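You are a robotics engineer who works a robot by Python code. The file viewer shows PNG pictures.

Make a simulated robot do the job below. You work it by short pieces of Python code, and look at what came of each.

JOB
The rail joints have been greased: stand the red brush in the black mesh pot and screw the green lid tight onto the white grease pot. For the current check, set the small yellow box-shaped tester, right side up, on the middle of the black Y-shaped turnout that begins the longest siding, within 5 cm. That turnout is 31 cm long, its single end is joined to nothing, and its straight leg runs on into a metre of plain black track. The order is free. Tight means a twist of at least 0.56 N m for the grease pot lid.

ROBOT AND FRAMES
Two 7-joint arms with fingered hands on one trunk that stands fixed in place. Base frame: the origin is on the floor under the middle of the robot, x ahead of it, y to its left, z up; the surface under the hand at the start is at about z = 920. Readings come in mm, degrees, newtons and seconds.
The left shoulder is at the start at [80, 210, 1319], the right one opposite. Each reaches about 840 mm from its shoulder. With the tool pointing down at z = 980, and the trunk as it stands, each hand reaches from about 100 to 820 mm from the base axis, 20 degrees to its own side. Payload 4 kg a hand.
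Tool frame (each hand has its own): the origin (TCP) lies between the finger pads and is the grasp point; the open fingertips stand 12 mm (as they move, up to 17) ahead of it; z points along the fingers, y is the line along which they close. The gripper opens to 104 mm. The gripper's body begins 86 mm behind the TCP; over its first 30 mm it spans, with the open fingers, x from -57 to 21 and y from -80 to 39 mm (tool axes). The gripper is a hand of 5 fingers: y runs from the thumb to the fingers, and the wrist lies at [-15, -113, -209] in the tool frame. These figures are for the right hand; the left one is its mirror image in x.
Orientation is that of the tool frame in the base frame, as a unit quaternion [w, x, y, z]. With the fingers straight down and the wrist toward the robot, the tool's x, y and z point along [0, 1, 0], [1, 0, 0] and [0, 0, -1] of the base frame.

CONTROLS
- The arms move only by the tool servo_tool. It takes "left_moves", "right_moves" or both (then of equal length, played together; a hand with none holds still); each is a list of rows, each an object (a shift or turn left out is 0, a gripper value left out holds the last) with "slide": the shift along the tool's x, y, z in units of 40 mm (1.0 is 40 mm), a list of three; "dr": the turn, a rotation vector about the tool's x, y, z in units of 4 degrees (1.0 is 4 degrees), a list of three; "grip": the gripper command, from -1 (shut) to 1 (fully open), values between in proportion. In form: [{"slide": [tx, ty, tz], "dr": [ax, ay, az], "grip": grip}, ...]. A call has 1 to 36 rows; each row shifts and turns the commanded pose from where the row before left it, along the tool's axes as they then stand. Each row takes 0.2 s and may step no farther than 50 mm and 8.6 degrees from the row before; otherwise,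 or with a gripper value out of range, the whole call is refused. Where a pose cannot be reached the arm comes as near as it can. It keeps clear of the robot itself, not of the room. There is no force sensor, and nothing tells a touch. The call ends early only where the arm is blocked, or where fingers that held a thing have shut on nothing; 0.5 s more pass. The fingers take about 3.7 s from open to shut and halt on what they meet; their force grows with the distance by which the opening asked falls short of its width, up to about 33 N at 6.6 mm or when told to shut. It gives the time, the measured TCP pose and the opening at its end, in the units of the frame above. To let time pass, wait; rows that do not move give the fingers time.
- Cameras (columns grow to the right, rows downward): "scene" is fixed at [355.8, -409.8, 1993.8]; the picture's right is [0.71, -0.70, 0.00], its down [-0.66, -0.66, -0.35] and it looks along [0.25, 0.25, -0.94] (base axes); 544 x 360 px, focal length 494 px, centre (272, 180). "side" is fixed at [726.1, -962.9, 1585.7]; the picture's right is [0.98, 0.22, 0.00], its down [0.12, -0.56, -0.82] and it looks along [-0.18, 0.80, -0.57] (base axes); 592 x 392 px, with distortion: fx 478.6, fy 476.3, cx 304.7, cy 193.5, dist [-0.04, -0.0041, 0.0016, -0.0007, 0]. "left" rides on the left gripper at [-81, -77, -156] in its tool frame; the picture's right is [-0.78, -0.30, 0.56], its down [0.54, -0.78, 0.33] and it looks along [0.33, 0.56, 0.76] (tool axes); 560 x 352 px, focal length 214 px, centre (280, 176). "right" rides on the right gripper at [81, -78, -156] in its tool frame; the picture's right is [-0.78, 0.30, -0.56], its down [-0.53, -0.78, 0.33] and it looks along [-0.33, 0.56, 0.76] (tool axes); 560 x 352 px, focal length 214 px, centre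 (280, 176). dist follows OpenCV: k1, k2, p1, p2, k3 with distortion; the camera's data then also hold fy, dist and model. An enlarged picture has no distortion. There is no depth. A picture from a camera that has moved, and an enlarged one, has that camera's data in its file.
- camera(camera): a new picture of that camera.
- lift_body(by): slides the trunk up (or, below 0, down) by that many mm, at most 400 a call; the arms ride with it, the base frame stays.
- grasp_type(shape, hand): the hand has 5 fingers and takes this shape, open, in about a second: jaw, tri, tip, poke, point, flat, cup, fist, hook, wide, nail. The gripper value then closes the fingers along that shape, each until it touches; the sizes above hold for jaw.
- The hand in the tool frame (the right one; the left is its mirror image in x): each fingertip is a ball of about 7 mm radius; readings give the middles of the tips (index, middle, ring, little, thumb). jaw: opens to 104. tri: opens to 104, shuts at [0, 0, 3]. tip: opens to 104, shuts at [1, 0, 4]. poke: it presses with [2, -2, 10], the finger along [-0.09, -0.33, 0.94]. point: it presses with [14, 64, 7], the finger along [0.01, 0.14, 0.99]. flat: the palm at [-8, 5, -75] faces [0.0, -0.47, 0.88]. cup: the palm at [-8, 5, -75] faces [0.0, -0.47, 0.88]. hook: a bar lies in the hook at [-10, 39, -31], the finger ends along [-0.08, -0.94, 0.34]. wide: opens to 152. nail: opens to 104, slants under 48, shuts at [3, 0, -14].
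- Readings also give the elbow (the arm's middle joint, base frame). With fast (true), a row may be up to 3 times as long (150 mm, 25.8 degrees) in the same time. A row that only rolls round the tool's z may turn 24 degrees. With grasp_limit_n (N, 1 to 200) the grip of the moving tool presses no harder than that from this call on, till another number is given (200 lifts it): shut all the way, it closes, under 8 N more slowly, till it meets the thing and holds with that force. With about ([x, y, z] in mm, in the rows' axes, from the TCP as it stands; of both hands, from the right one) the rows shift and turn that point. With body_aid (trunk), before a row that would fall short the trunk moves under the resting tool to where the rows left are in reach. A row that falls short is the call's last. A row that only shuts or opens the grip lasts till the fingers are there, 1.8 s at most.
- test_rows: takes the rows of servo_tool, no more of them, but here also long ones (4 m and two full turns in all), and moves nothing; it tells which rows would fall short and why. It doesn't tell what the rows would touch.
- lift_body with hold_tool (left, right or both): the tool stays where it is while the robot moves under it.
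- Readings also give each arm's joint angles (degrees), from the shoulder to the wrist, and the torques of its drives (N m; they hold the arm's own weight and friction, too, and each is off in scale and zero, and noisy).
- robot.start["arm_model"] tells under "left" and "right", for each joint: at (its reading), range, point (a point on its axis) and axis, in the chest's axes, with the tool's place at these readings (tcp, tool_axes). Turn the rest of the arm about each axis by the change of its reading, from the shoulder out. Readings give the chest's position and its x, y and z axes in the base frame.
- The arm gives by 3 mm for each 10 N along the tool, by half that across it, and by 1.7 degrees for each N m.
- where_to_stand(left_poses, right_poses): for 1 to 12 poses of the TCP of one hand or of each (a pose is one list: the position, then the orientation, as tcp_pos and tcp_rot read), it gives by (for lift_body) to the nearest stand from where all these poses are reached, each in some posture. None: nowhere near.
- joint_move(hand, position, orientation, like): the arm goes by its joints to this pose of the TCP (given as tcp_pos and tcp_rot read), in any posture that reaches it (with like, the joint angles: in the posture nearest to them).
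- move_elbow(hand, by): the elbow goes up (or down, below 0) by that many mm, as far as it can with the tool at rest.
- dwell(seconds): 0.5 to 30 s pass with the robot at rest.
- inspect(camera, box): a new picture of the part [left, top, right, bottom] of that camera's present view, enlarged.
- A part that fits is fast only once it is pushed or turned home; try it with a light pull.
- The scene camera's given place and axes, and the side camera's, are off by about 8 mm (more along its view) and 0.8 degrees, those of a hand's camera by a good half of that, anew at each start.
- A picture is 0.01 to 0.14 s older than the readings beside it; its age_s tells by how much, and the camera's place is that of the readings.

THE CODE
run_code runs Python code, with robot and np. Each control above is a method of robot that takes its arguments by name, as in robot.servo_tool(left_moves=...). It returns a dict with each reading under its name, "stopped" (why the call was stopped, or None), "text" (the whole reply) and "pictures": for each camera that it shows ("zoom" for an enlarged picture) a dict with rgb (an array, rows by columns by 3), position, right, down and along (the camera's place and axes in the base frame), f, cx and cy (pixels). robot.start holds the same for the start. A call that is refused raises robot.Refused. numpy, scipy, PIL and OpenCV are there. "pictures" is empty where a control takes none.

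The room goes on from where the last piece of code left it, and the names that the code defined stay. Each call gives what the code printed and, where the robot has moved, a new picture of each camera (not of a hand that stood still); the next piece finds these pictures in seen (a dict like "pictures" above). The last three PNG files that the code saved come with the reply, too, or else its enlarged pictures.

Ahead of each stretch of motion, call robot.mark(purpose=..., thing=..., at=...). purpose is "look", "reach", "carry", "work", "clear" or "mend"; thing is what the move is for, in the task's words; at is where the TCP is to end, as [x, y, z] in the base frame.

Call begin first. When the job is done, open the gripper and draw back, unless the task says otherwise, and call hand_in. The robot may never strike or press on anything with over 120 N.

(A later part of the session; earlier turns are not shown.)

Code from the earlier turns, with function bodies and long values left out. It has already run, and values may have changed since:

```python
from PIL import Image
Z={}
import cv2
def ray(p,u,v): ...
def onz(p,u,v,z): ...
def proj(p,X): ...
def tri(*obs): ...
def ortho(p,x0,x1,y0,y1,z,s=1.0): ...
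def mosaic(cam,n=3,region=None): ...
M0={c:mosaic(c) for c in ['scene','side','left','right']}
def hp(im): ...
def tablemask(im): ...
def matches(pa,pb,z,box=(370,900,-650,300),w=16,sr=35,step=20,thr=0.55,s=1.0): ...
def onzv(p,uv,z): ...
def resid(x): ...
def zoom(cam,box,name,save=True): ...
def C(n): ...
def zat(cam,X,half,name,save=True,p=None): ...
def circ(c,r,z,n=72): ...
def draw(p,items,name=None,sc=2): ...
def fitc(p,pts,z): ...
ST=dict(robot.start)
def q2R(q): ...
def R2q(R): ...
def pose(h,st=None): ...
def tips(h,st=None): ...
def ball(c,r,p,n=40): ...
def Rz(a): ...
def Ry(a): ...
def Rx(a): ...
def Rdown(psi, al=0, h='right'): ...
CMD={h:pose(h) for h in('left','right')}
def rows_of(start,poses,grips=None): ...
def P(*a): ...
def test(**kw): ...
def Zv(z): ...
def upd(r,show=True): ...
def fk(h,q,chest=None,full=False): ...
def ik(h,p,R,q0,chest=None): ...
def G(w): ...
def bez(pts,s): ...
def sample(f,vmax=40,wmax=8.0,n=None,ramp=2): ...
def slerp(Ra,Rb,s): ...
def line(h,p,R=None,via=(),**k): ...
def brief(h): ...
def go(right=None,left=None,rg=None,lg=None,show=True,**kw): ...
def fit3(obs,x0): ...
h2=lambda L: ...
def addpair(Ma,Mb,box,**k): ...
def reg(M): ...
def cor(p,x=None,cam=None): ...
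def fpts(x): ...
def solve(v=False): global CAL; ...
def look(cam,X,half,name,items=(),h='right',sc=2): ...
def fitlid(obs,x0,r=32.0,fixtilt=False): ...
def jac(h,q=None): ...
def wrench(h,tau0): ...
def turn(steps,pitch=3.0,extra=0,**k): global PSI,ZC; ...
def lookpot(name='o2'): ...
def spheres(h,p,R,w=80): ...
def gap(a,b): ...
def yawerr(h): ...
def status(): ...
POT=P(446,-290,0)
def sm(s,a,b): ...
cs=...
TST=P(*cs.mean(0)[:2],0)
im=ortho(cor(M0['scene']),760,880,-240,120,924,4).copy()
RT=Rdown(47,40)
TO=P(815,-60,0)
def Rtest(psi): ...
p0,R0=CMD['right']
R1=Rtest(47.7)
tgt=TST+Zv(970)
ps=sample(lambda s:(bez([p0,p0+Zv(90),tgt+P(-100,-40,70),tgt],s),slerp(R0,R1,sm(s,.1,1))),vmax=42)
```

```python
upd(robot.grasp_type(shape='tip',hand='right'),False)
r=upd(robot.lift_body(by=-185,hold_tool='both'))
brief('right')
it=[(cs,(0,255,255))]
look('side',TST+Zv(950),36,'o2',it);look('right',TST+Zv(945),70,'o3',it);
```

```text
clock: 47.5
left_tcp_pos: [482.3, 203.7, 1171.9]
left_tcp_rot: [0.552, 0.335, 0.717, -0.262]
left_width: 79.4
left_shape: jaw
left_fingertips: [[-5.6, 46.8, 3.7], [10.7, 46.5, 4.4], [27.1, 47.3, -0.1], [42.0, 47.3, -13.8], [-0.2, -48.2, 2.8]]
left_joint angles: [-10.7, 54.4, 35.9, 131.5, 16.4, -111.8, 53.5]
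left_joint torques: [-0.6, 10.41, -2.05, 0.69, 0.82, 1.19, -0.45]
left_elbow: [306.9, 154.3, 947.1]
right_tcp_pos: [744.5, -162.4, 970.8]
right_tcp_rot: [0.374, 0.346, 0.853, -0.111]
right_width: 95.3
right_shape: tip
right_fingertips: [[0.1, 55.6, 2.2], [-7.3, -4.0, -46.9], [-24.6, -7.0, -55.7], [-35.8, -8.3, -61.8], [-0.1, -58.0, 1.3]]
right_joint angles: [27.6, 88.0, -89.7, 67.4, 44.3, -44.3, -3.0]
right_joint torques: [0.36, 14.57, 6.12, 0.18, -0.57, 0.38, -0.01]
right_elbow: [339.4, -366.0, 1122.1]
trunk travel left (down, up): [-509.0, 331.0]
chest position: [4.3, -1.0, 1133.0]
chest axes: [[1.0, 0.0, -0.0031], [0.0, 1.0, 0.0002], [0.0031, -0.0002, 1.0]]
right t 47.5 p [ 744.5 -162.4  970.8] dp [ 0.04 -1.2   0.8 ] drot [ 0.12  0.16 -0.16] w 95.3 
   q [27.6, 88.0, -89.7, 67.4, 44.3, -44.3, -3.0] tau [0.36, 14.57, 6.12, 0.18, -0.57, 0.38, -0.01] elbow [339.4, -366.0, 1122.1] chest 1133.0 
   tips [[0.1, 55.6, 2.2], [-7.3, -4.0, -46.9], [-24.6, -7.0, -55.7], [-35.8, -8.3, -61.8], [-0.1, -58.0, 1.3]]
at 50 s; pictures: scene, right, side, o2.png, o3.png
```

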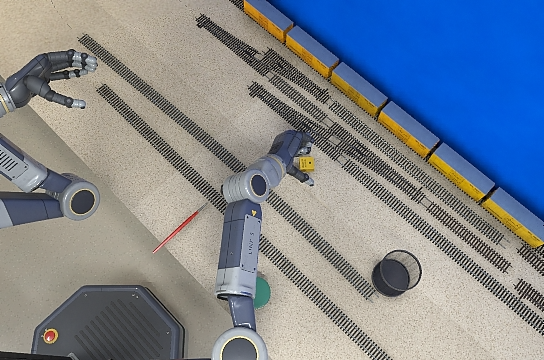

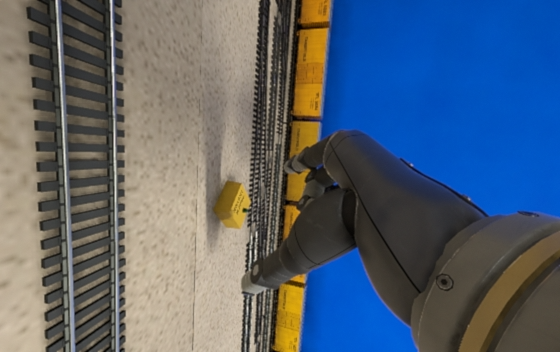

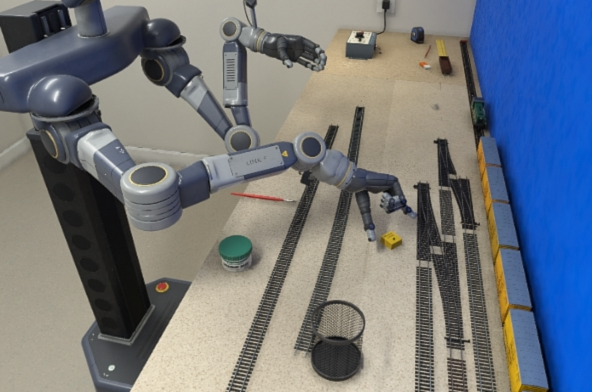

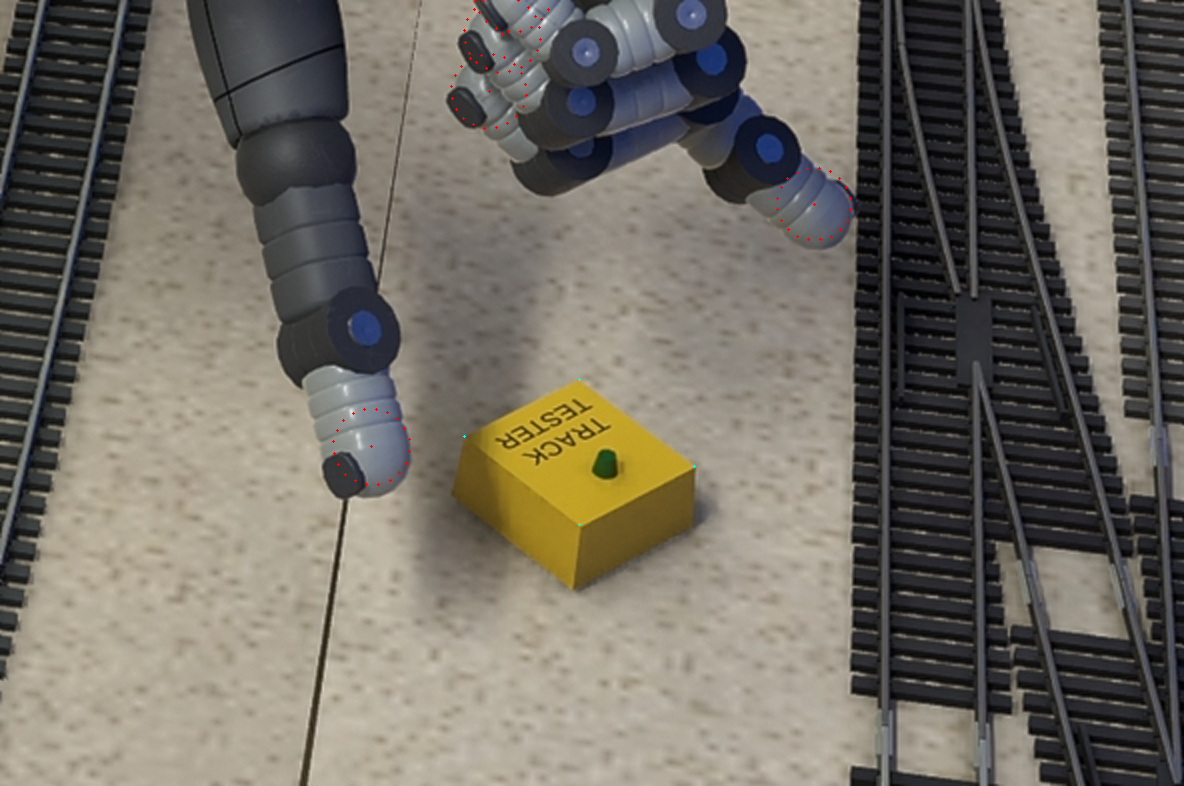

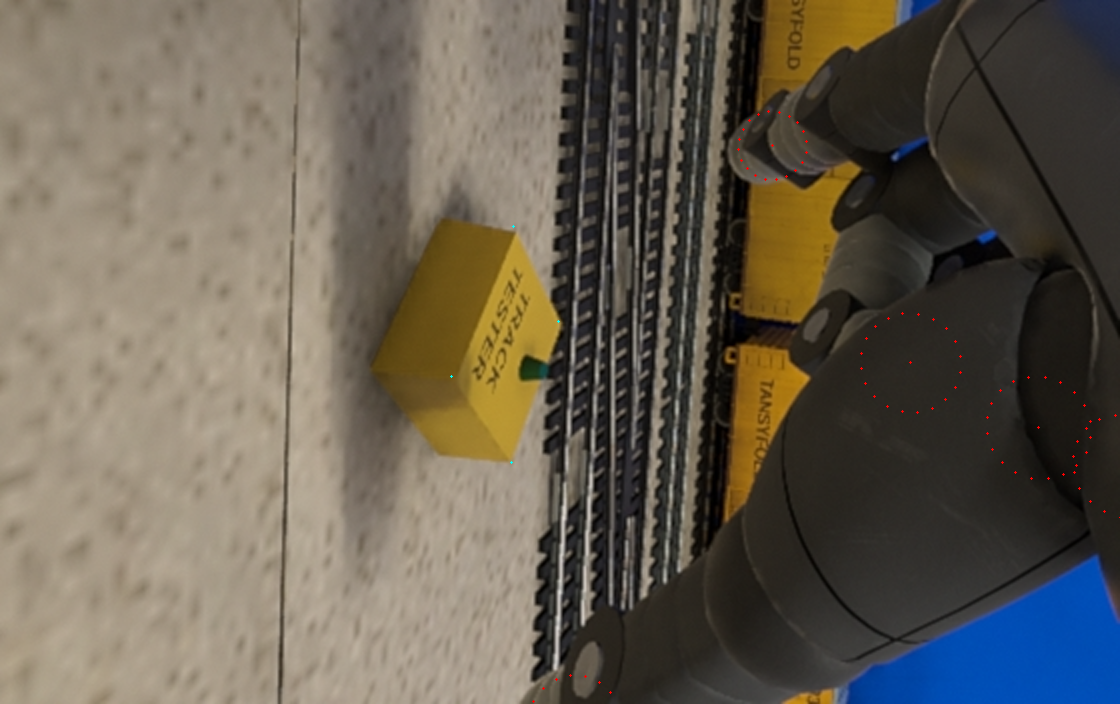

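```python
R1=Rtest(47.7);g=TST+Zv(929.9)-R1@P(0,0,3.5)
go(right=line('right',g,R1,n=9),rg=G(48))
look('side',TST+Zv(935),30,'o2');look('right',TST+Zv(930),55,'o3');look('scene',P(330,154,947),45,'o1',[(np.array([[379,y,919.5] for y in range(0,300,10)]),(0,255,0))]);
```

```text
right t 54.4 p [ 742.8 -161.1  932.7] dp [ 0.32 -1.46  0.37] drot [ 0.02  0.2  -0.2 ] w 47.8 
   q [27.3, 83.3, -90.9, 66.8, 38.2, -42.3, 0.0] tau [0.01, 14.5, 6.13, 0.78, -0.32, 0.26, -0.03] elbow [335.5, -365.3, 1098.5] chest 1133.0 
   tips [[-0.3, 30.4, 3.9], [-9.3, -3.8, -46.6], [-25.5, -6.6, -55.2], [-36.5, -7.9, -61.1], [-1.1, -32.0, 2.5]]
at 54 s; pictures: scene, right, side, o2.png, o3.png, o1.png
```

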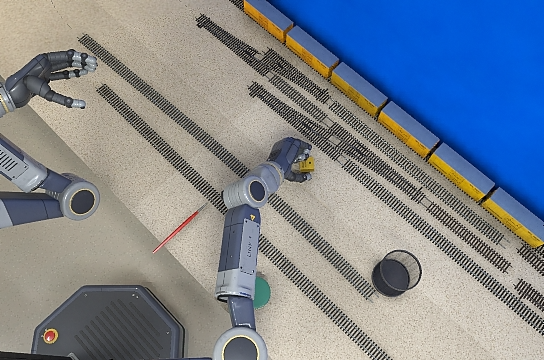

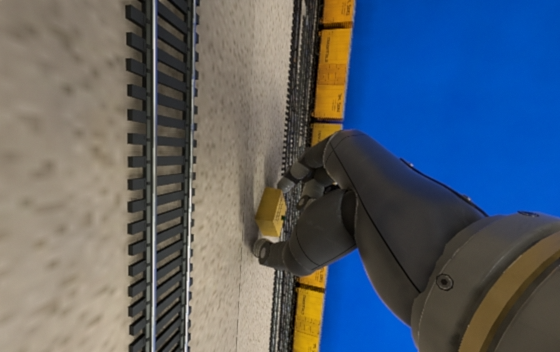

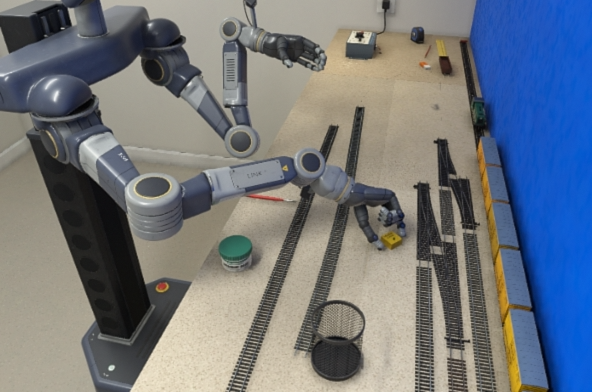

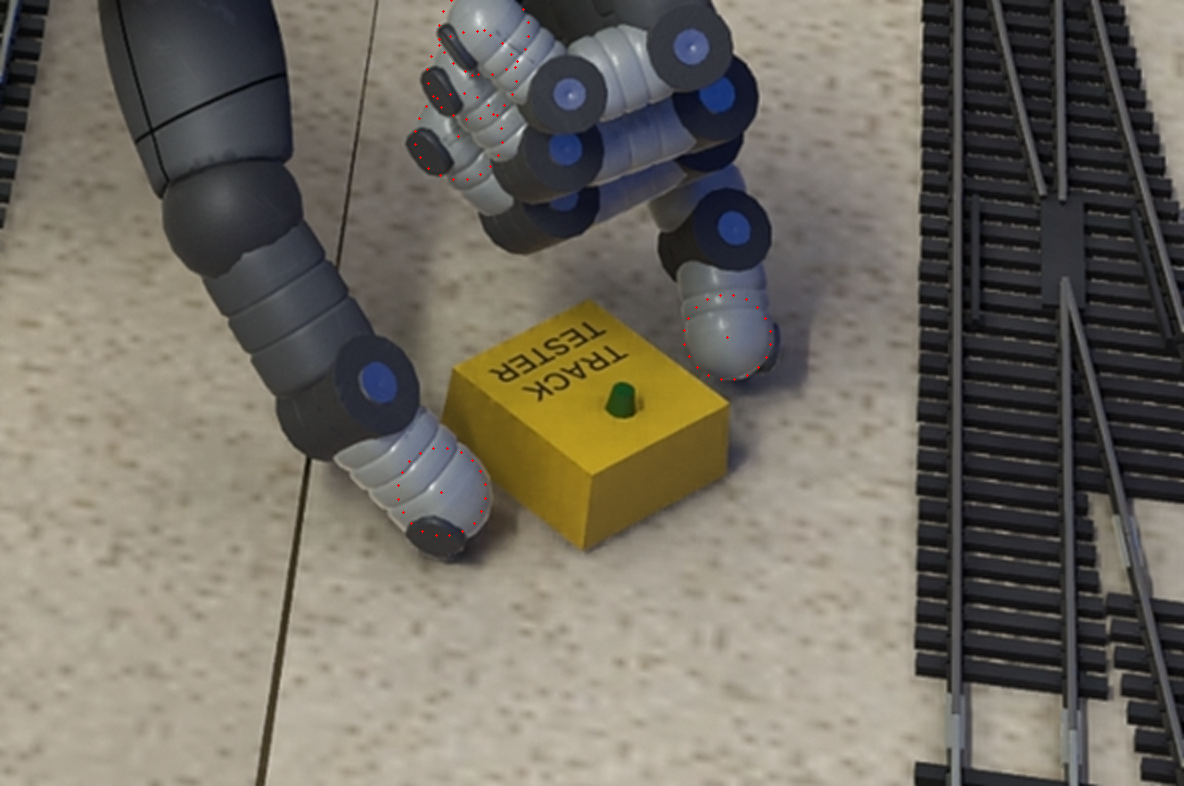

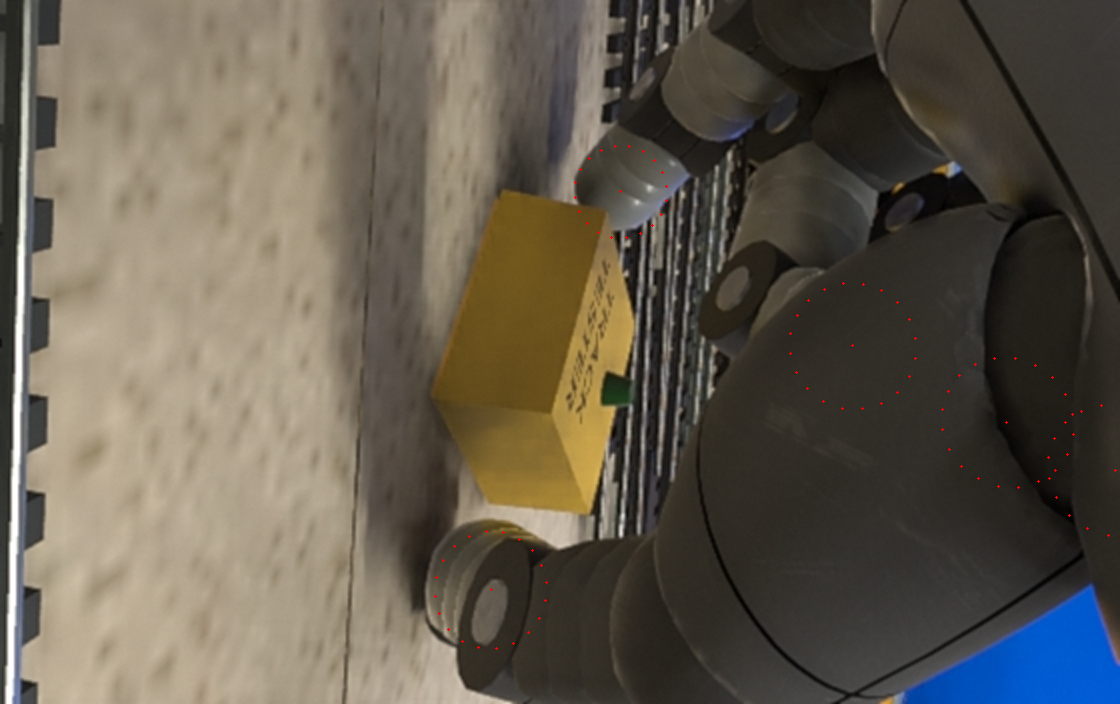

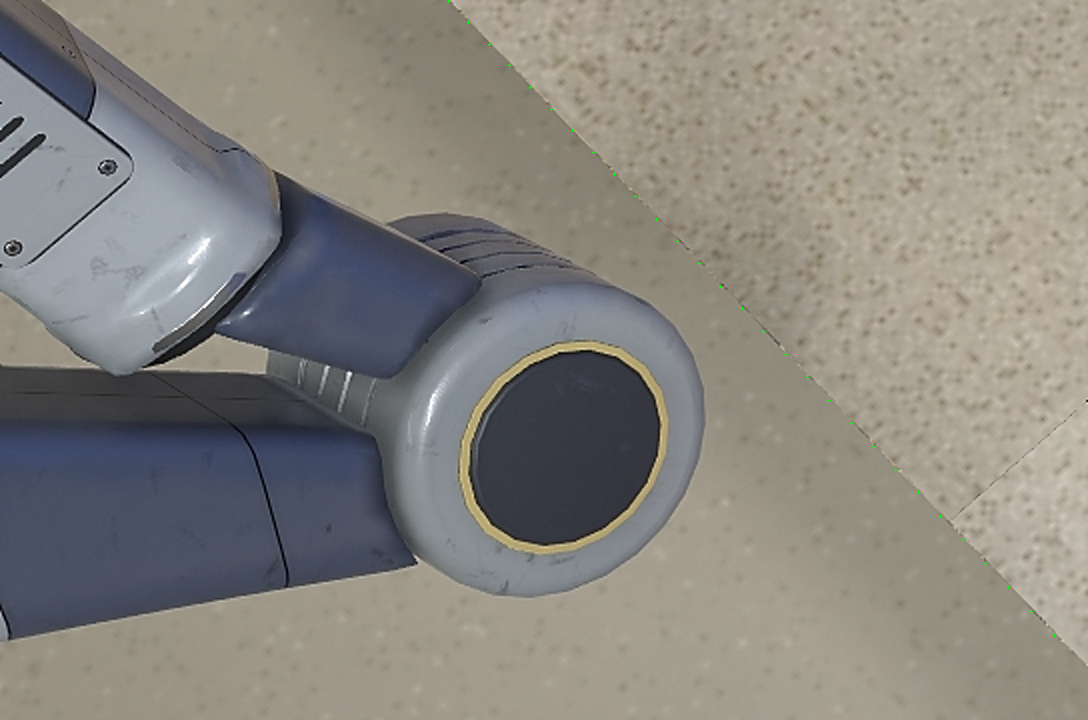

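```python
p,R=CMD['right'];p=p+P(0,1.2,-0.7)
go(right=[(p,R),(p,R)],rg=[G(40),-1],grasp_limit_n=10)
look('side',TST+Zv(935),30,'o2');look('right',TST+Zv(930),55,'o3');
```

```text
right t 55.7 p [ 742.8 -159.8  932.9] dp [ 0.32 -1.36  1.27] drot [ 0.02  0.2  -0.2 ] w 31.2 
   q [27.1, 83.2, -90.9, 66.8, 38.0, -42.4, 0.1] tau [0.48, 14.33, 5.78, 0.92, -0.4, 0.12, -0.01] elbow [336.4, -363.9, 1098.5] chest 1133.0 
   tips [[-0.3, 21.3, 3.5], [-9.1, -3.7, -54.4], [-25.5, -6.9, -62.7], [-36.6, -6.6, -68.9], [-0.6, -22.4, 1.6]]
at 56 s; pictures: scene, right, side, o2.png, o3.png
```

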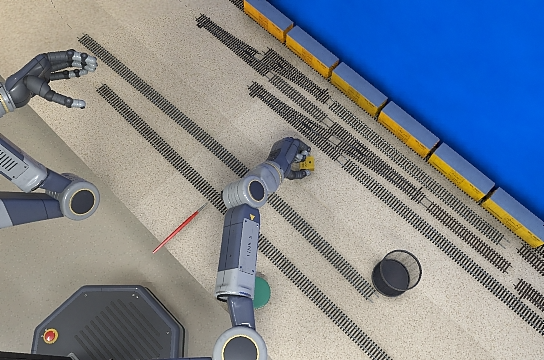

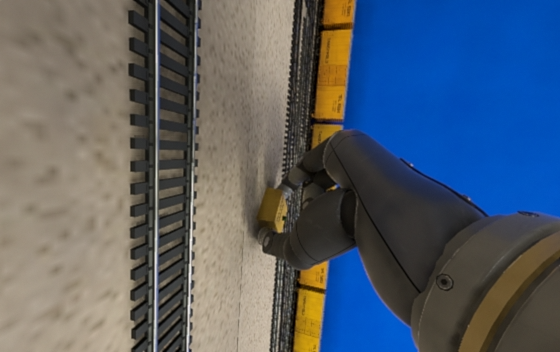

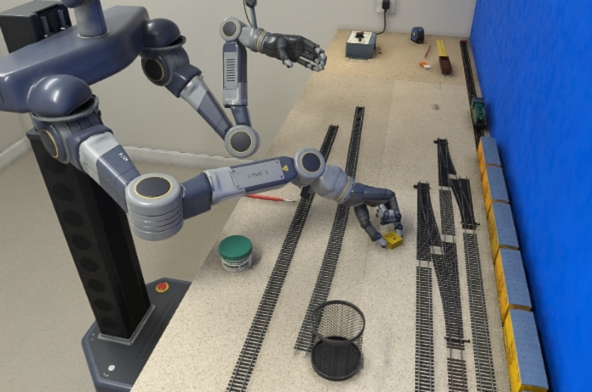

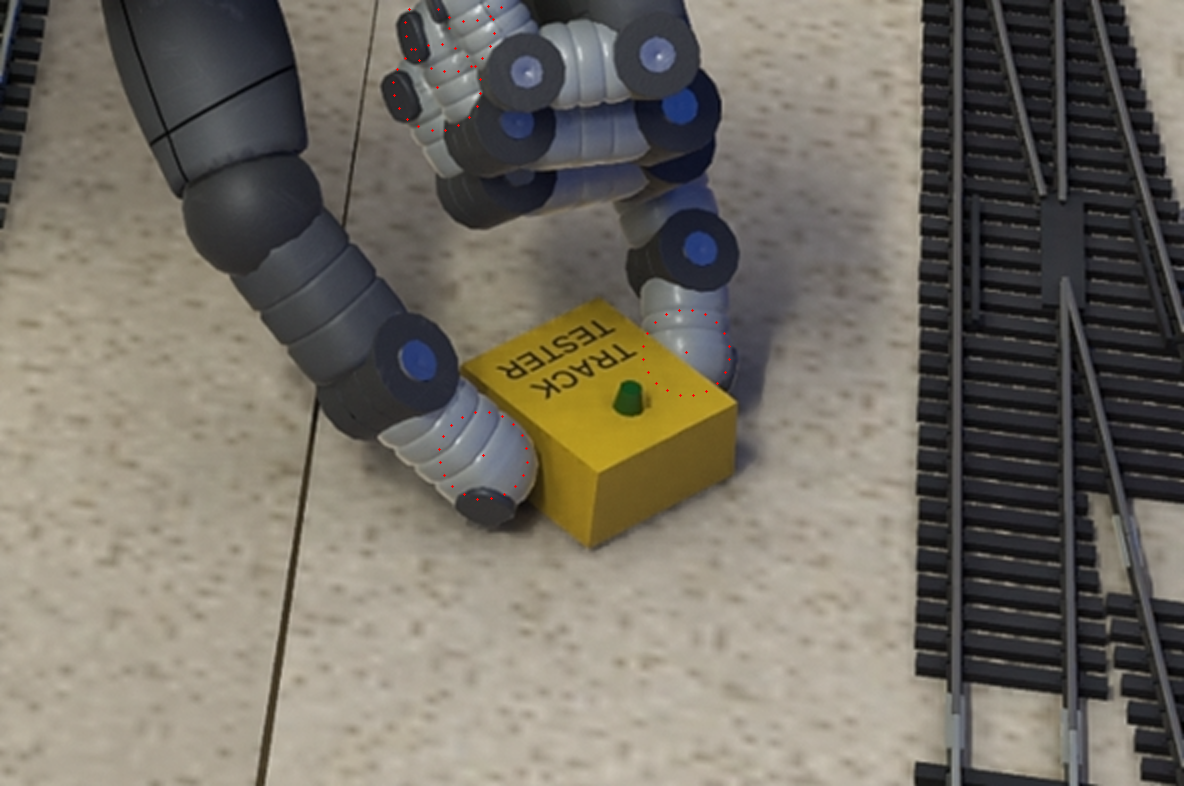

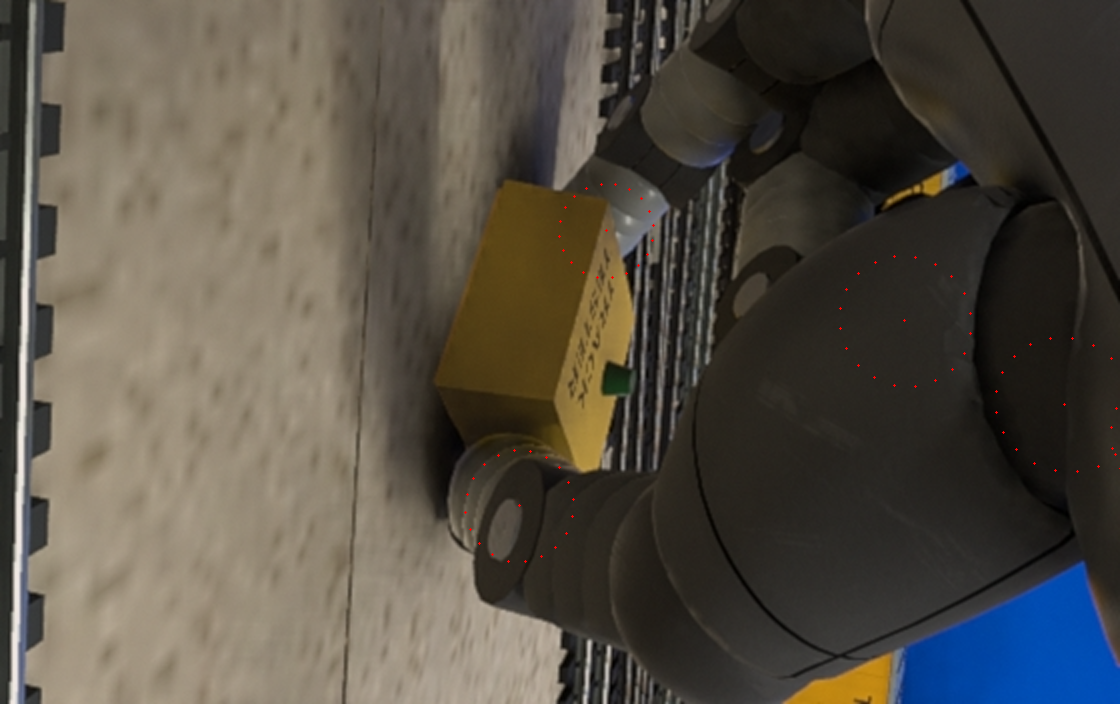

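```python
p0,R0=CMD['right'];off=p0-P(745.4,-160.6,0);ZPICK=p0[2]
R1=Rtest(56);tg=TO+Rz(8.3)@off
ps=sample(lambda s:(bez([p0,p0+Zv(32),tg+Zv(35),tg+Zv(11)],s),slerp(R0,R1,s)),vmax=22)
r=test(right=ps+[(tg+Zv(4),R1)])
if 'every row is in reach' in r['text']:
    robot.mark(purpose='carry',thing='yellow tester',at=(tg+Zv(4.5)).tolist())
    go(right=ps)
    look('side',TO+Zv(935),30,'o2');look('right',TO+Zv(935),55,'o3');
```

```text
every row is in reach
right fingertips at the last pose, as now bent (base frame): [[826.0, -43.0, 935.0], [780.0, -46.0, 980.0], [783.0, -52.0, 997.0], [785.0, -55.0, 1008.0], [801.0, -78.0, 933.0]]
right t 58.4 p [811.8 -57.6 942.5] dp [-0.    0.68 -0.13] drot [0.17 0.05 0.06] w 27.9 
   q [4.8, 85.0, -88.4, 35.6, 57.7, -31.5, -23.5] tau [0.49, 18.27, 4.34, 1.07, -0.32, 0.54, -0.03] elbow [376.2, -257.5, 1107.2] chest 1132.9 
   tips [[-0.3, 21.3, 3.5], [-8.6, -3.3, -56.3], [-24.7, -4.6, -63.8], [-35.5, -7.2, -68.6], [-1.0, -22.4, 3.2]]
at 58 s; pictures: scene, right, side, o2.png, o3.png
```

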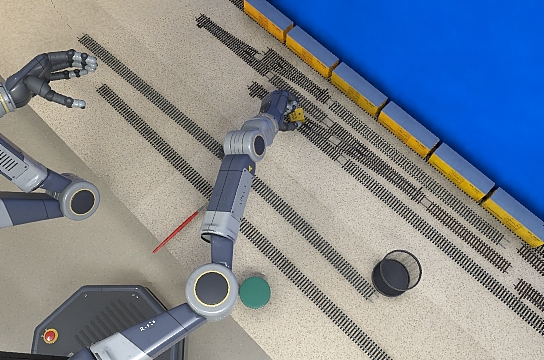

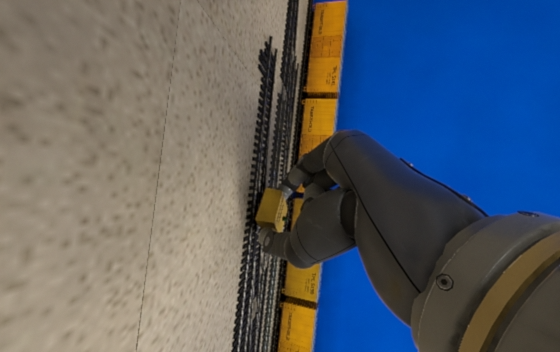

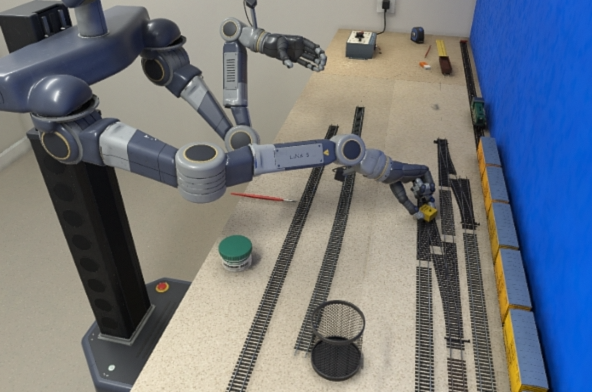

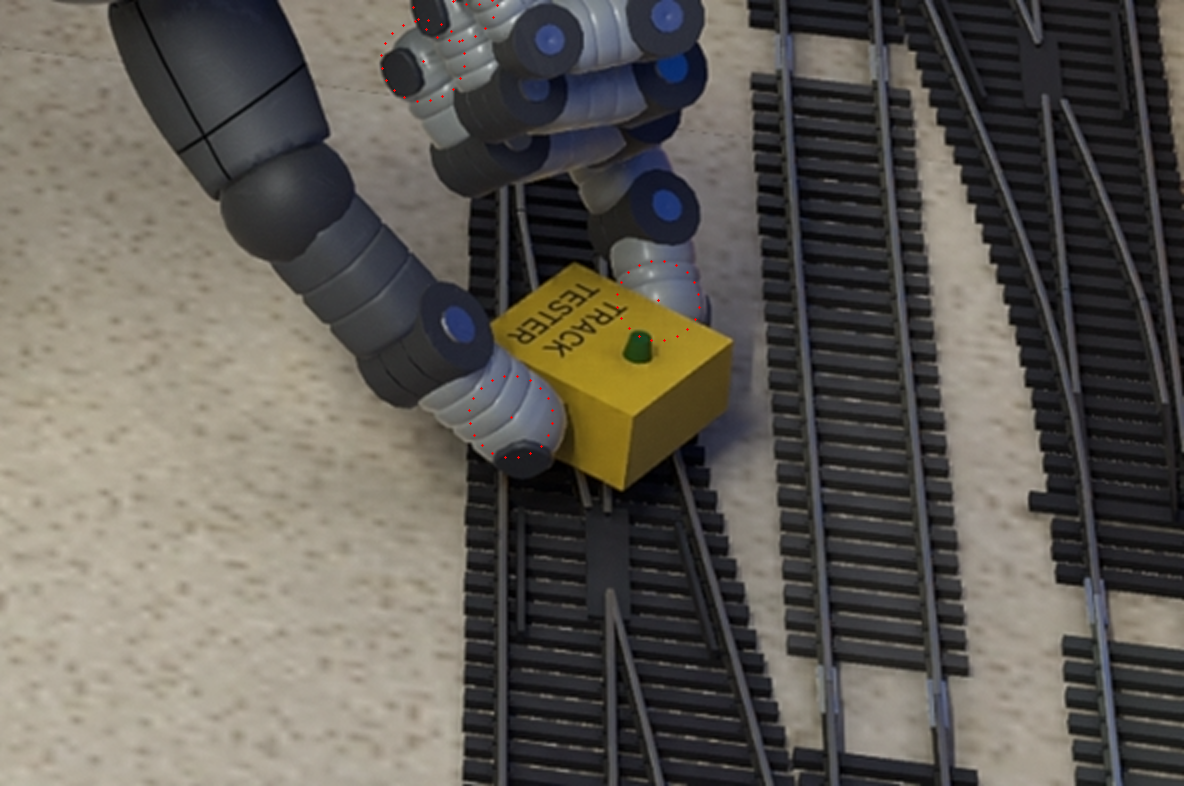

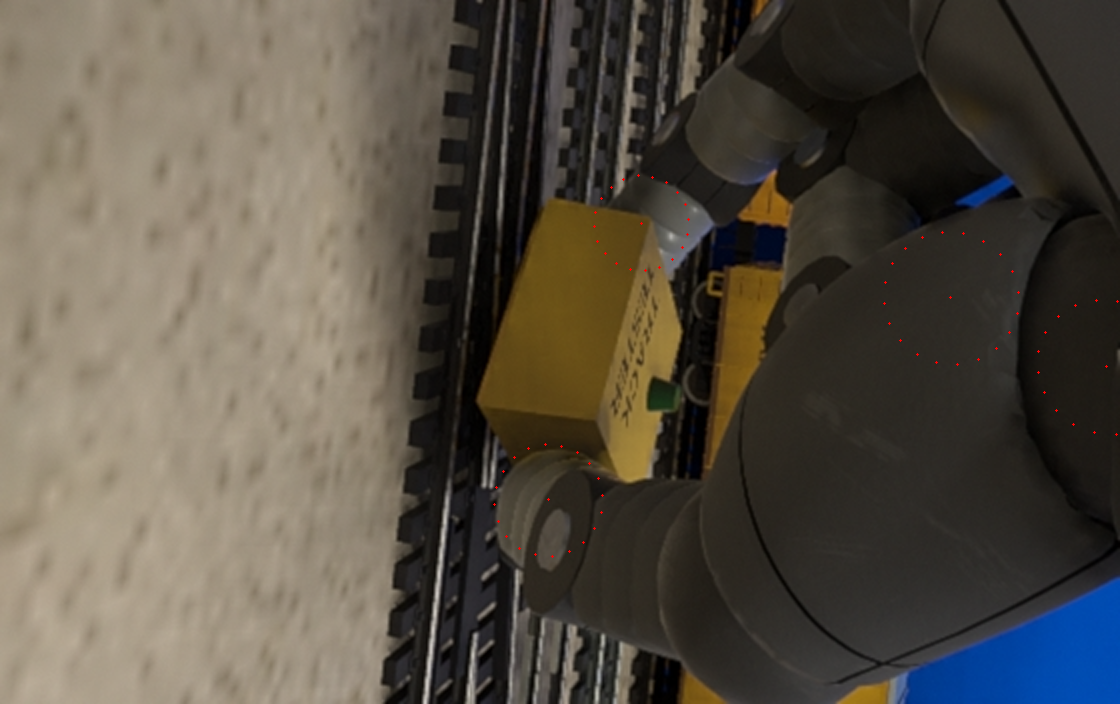

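```python
a,b=C('o2'),C('o3')
for u,v in [((576,263),(651,217)),((732,340),(682,331)),((489,323),(598,420)),((639,334),(678,398))]:
    print(tri((a,*h2(u)),(b,*h2(v))))
print('front corner',onz(a,633/2,417/2,945.5))
print('rail z',tri((C('s3'),83,51),(C('d2'),240,133)),tri((C('s3'),97,36),(C('d2'),255.5,133)))
```

```text
(array([811.16, -39.9 , 946.57]), [0.0, 0.0])
(array([837.75, -57.59, 947.14]), [0.1, 0.1])
(array([796.08, -64.63, 947.43]), [1.4, 1.4])
(array([821.45, -65.18, 951.08]), [0.1, 0.1])
front corner [821.4  -81.57 945.5 ]
rail z (array([798.81,  94.36, 921.96]), [0.1, 0.1]) (array([815.95,  95.97, 923.1 ]), [0.7, 0.7])
at 58 s; pictures: none, as the robot has not moved
```

```python
p,R=CMD['right'];tau0=np.array(ST['right_joint torques'])
go(right=[(p+Zv(-3),R),(p+Zv(-6),R),(p+Zv(-8),R)])
look('side',TO+Zv(935),30,'o2');look('right',TO+Zv(930),55,'o3');
```

```text
right t 59.2 p [810.9 -59.1 935.4] dp [-0.9  -0.82  0.77] drot [0.17 0.05 0.06] w 27.9 
   q [4.9, 84.4, -88.6, 35.8, 56.9, -31.1, -22.7] tau [0.36, 16.67, 3.91, 1.36, -0.27, 0.47, 0.04] elbow [376.1, -258.5, 1104.3] chest 1133.0 
   tips [[-0.3, 21.3, 3.5], [-8.6, -3.3, -56.3], [-24.7, -4.6, -63.8], [-35.5, -7.2, -68.6], [-2.0, -21.6, 3.5]]
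at 59 s; pictures: scene, right, side, o2.png, o3.png
```

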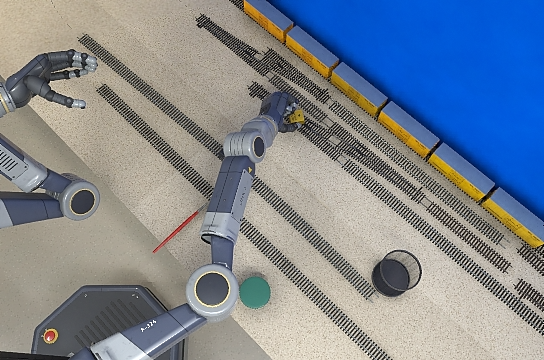

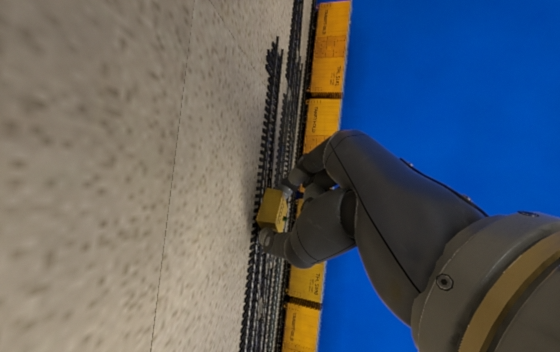

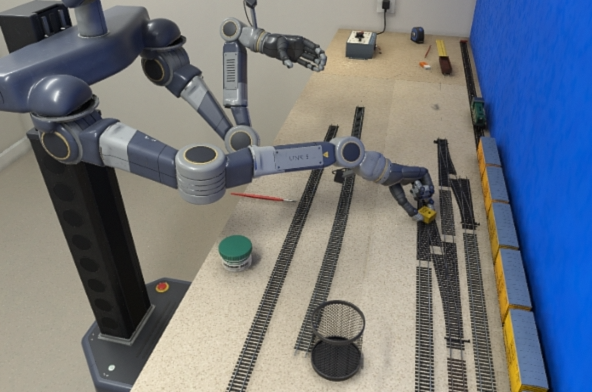

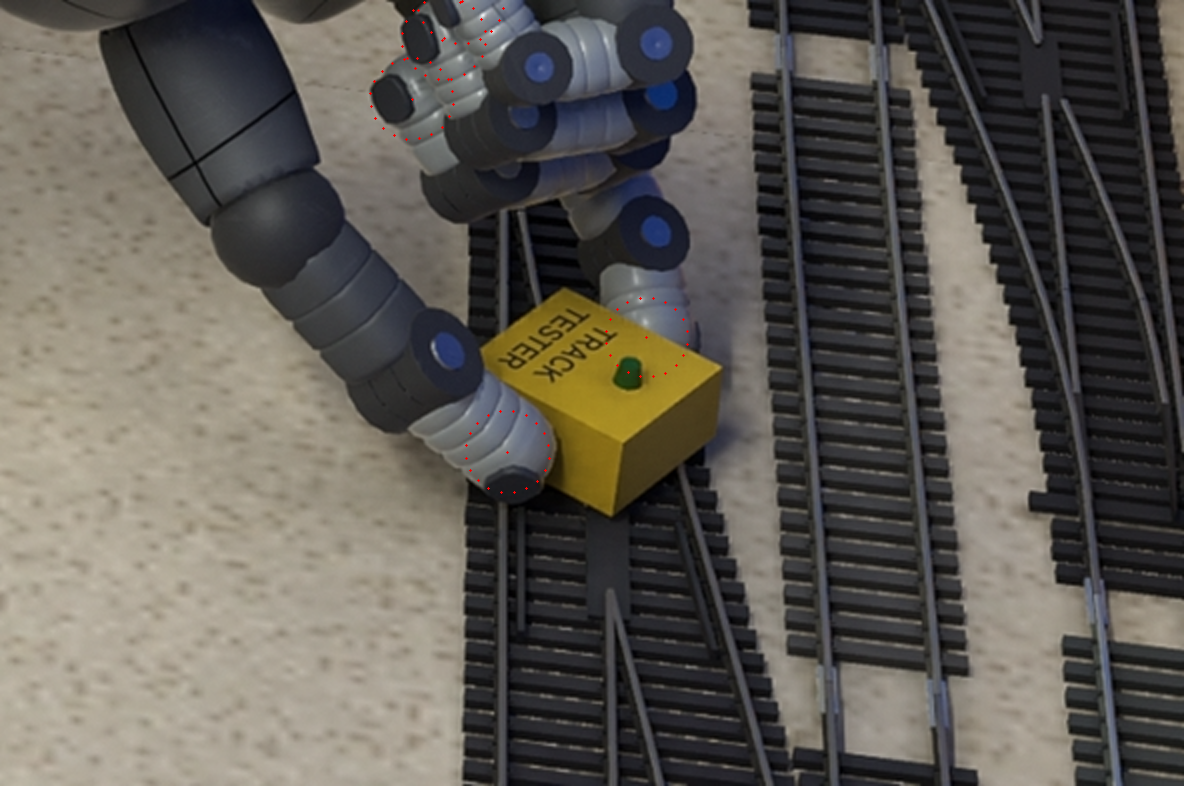

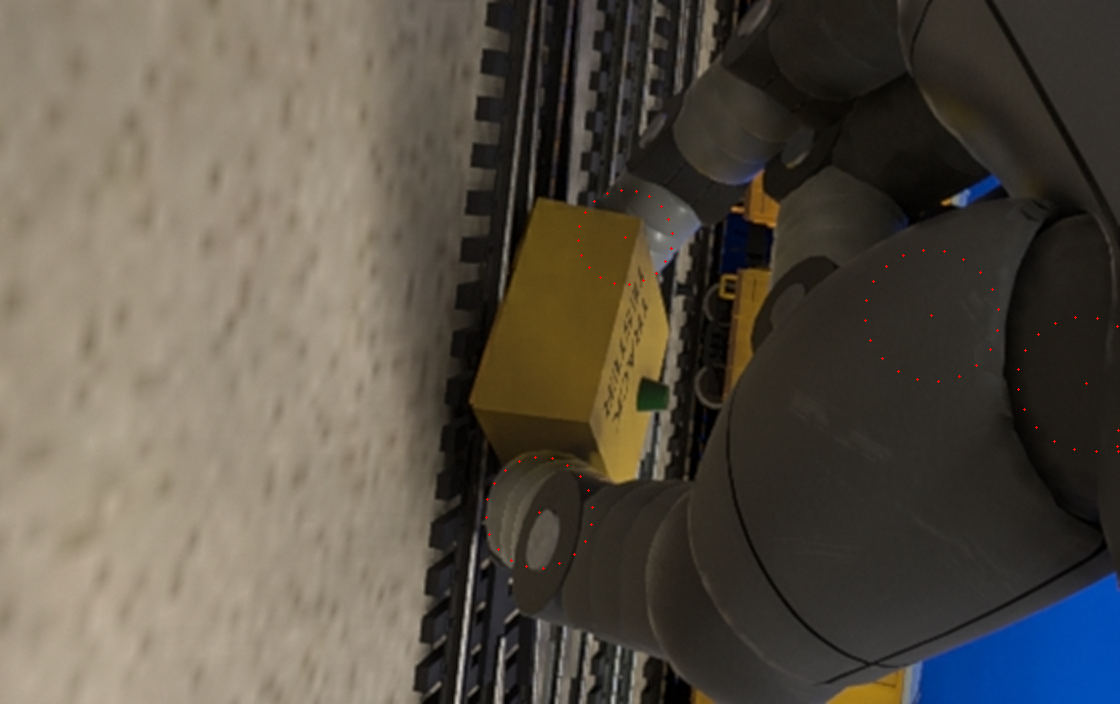

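```python
p,R=CMD['right'];up=p+P(-35,0,50)
robot.mark(purpose='clear',thing='yellow tester',at=up.tolist())
go(right=[(p,R)],rg=G(48),show=False)
go(right=line('right',up,via=[p+P(-3,0,35)],vmax=25),show=False)
robot.mark(purpose='reach',thing='red brush',at=[472,-65,915])
upd(robot.grasp_type(shape='nail',hand='right'),False);brief('right')
look('side',TO+Zv(935),30,'o1');look('side',P(440,-65,925),32,'o2');look('scene',P(440,-65,925),32,'o3');
```

```text
right t 63.2 p [776.6 -59.2 984.7] dp [-0.2  -0.92  0.07] drot [-0.1   0.17  0.21] w 103.3 
   q [11.8, 89.7, -88.8, 51.4, 53.6, -39.6, -14.3] tau [0.28, 16.46, 5.6, 0.32, -0.38, 0.49, -0.04] elbow [368.2, -289.0, 1131.2] chest 1132.7 
   tips [[0.2, 57.5, 1.8], [-9.3, -4.2, -47.4], [-25.1, -6.3, -55.5], [-36.5, -8.8, -62.0], [0.2, -58.7, 2.1]]
at 63 s; pictures: scene, right, side, o1.png, o2.png, o3.png
```

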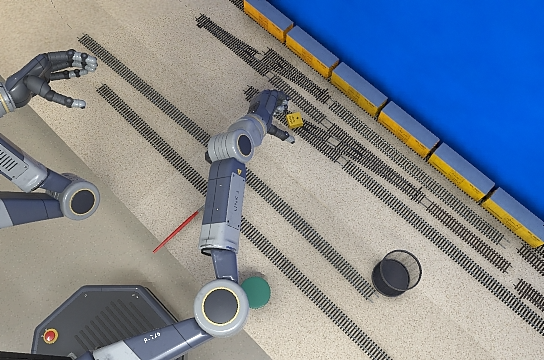

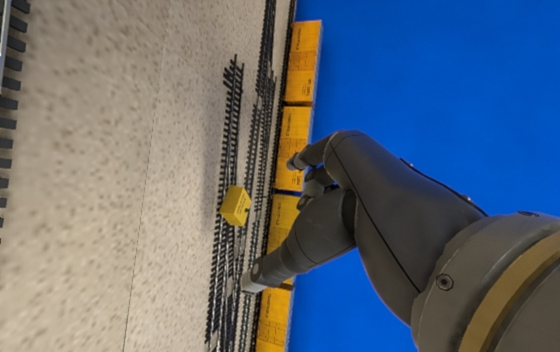

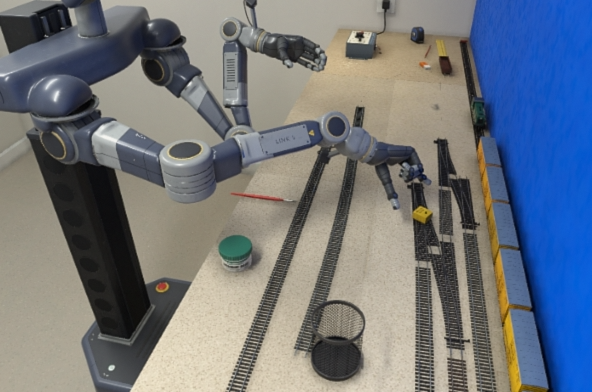

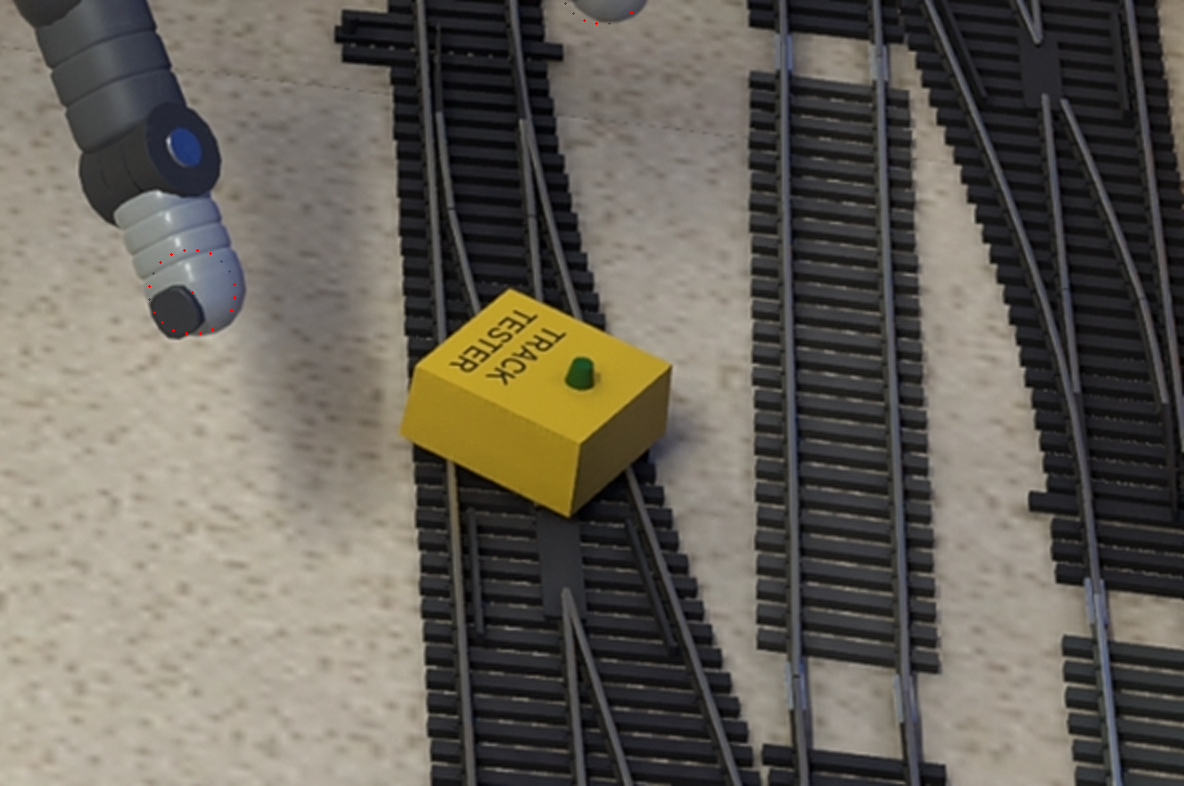

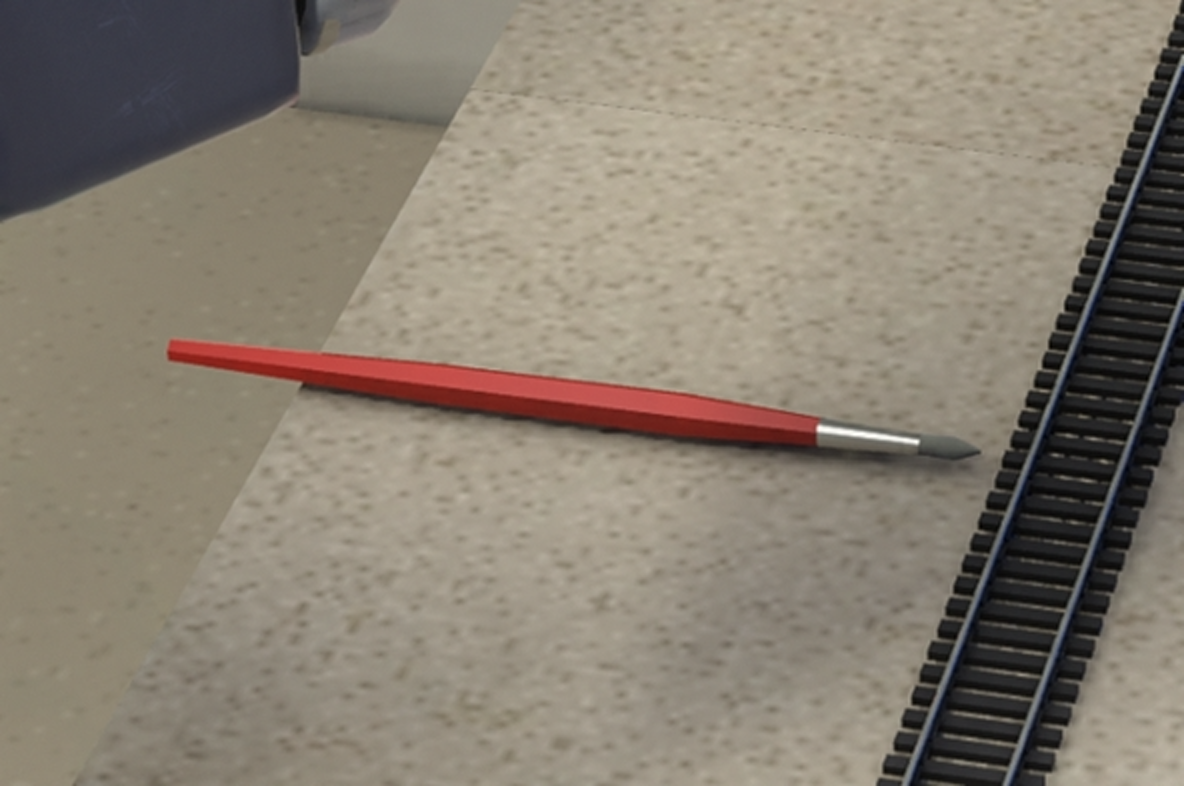

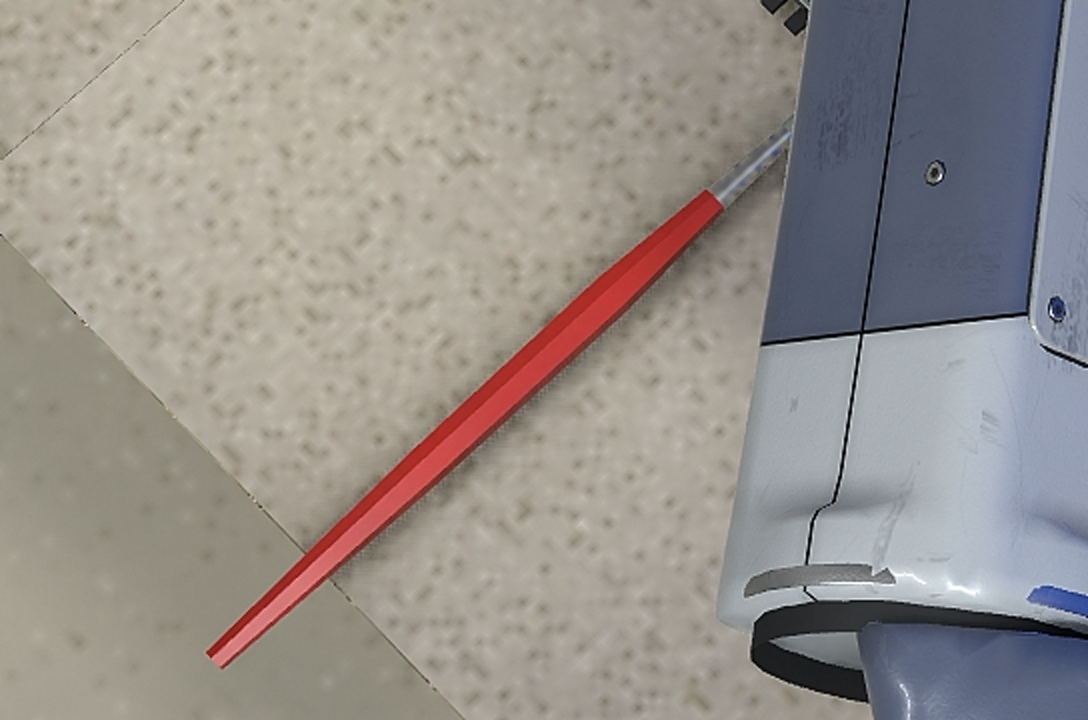

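```python
Z['bs']=Z['o2'];Z['bc']=Z['o3']
Mn=mosaic('scene',3,region=(150,0,544,330));Ms=mosaic('side',3,region=(380,100,560,392))
box=(760,930,-480,200)
a=ortho(cor(M0['side']),*box,923,2);b=ortho(cor(Ms),*box,923,2)
Image.fromarray(np.vstack([a,b,np.dstack([a[...,1],b[...,1],b[...,1]])])).save('o1.png')
a=ortho(cor(M0['scene']),*box,923,2);b=ortho(cor(Mn),*box,923,2)
Image.fromarray(np.vstack([a,b,np.dstack([a[...,1],b[...,1],b[...,1]])])).save('o2.png')
look('side',P(830,-170,923),33,'o3');
```

```text
at 63 s; pictures: o1.png, o2.png, o3.png
```

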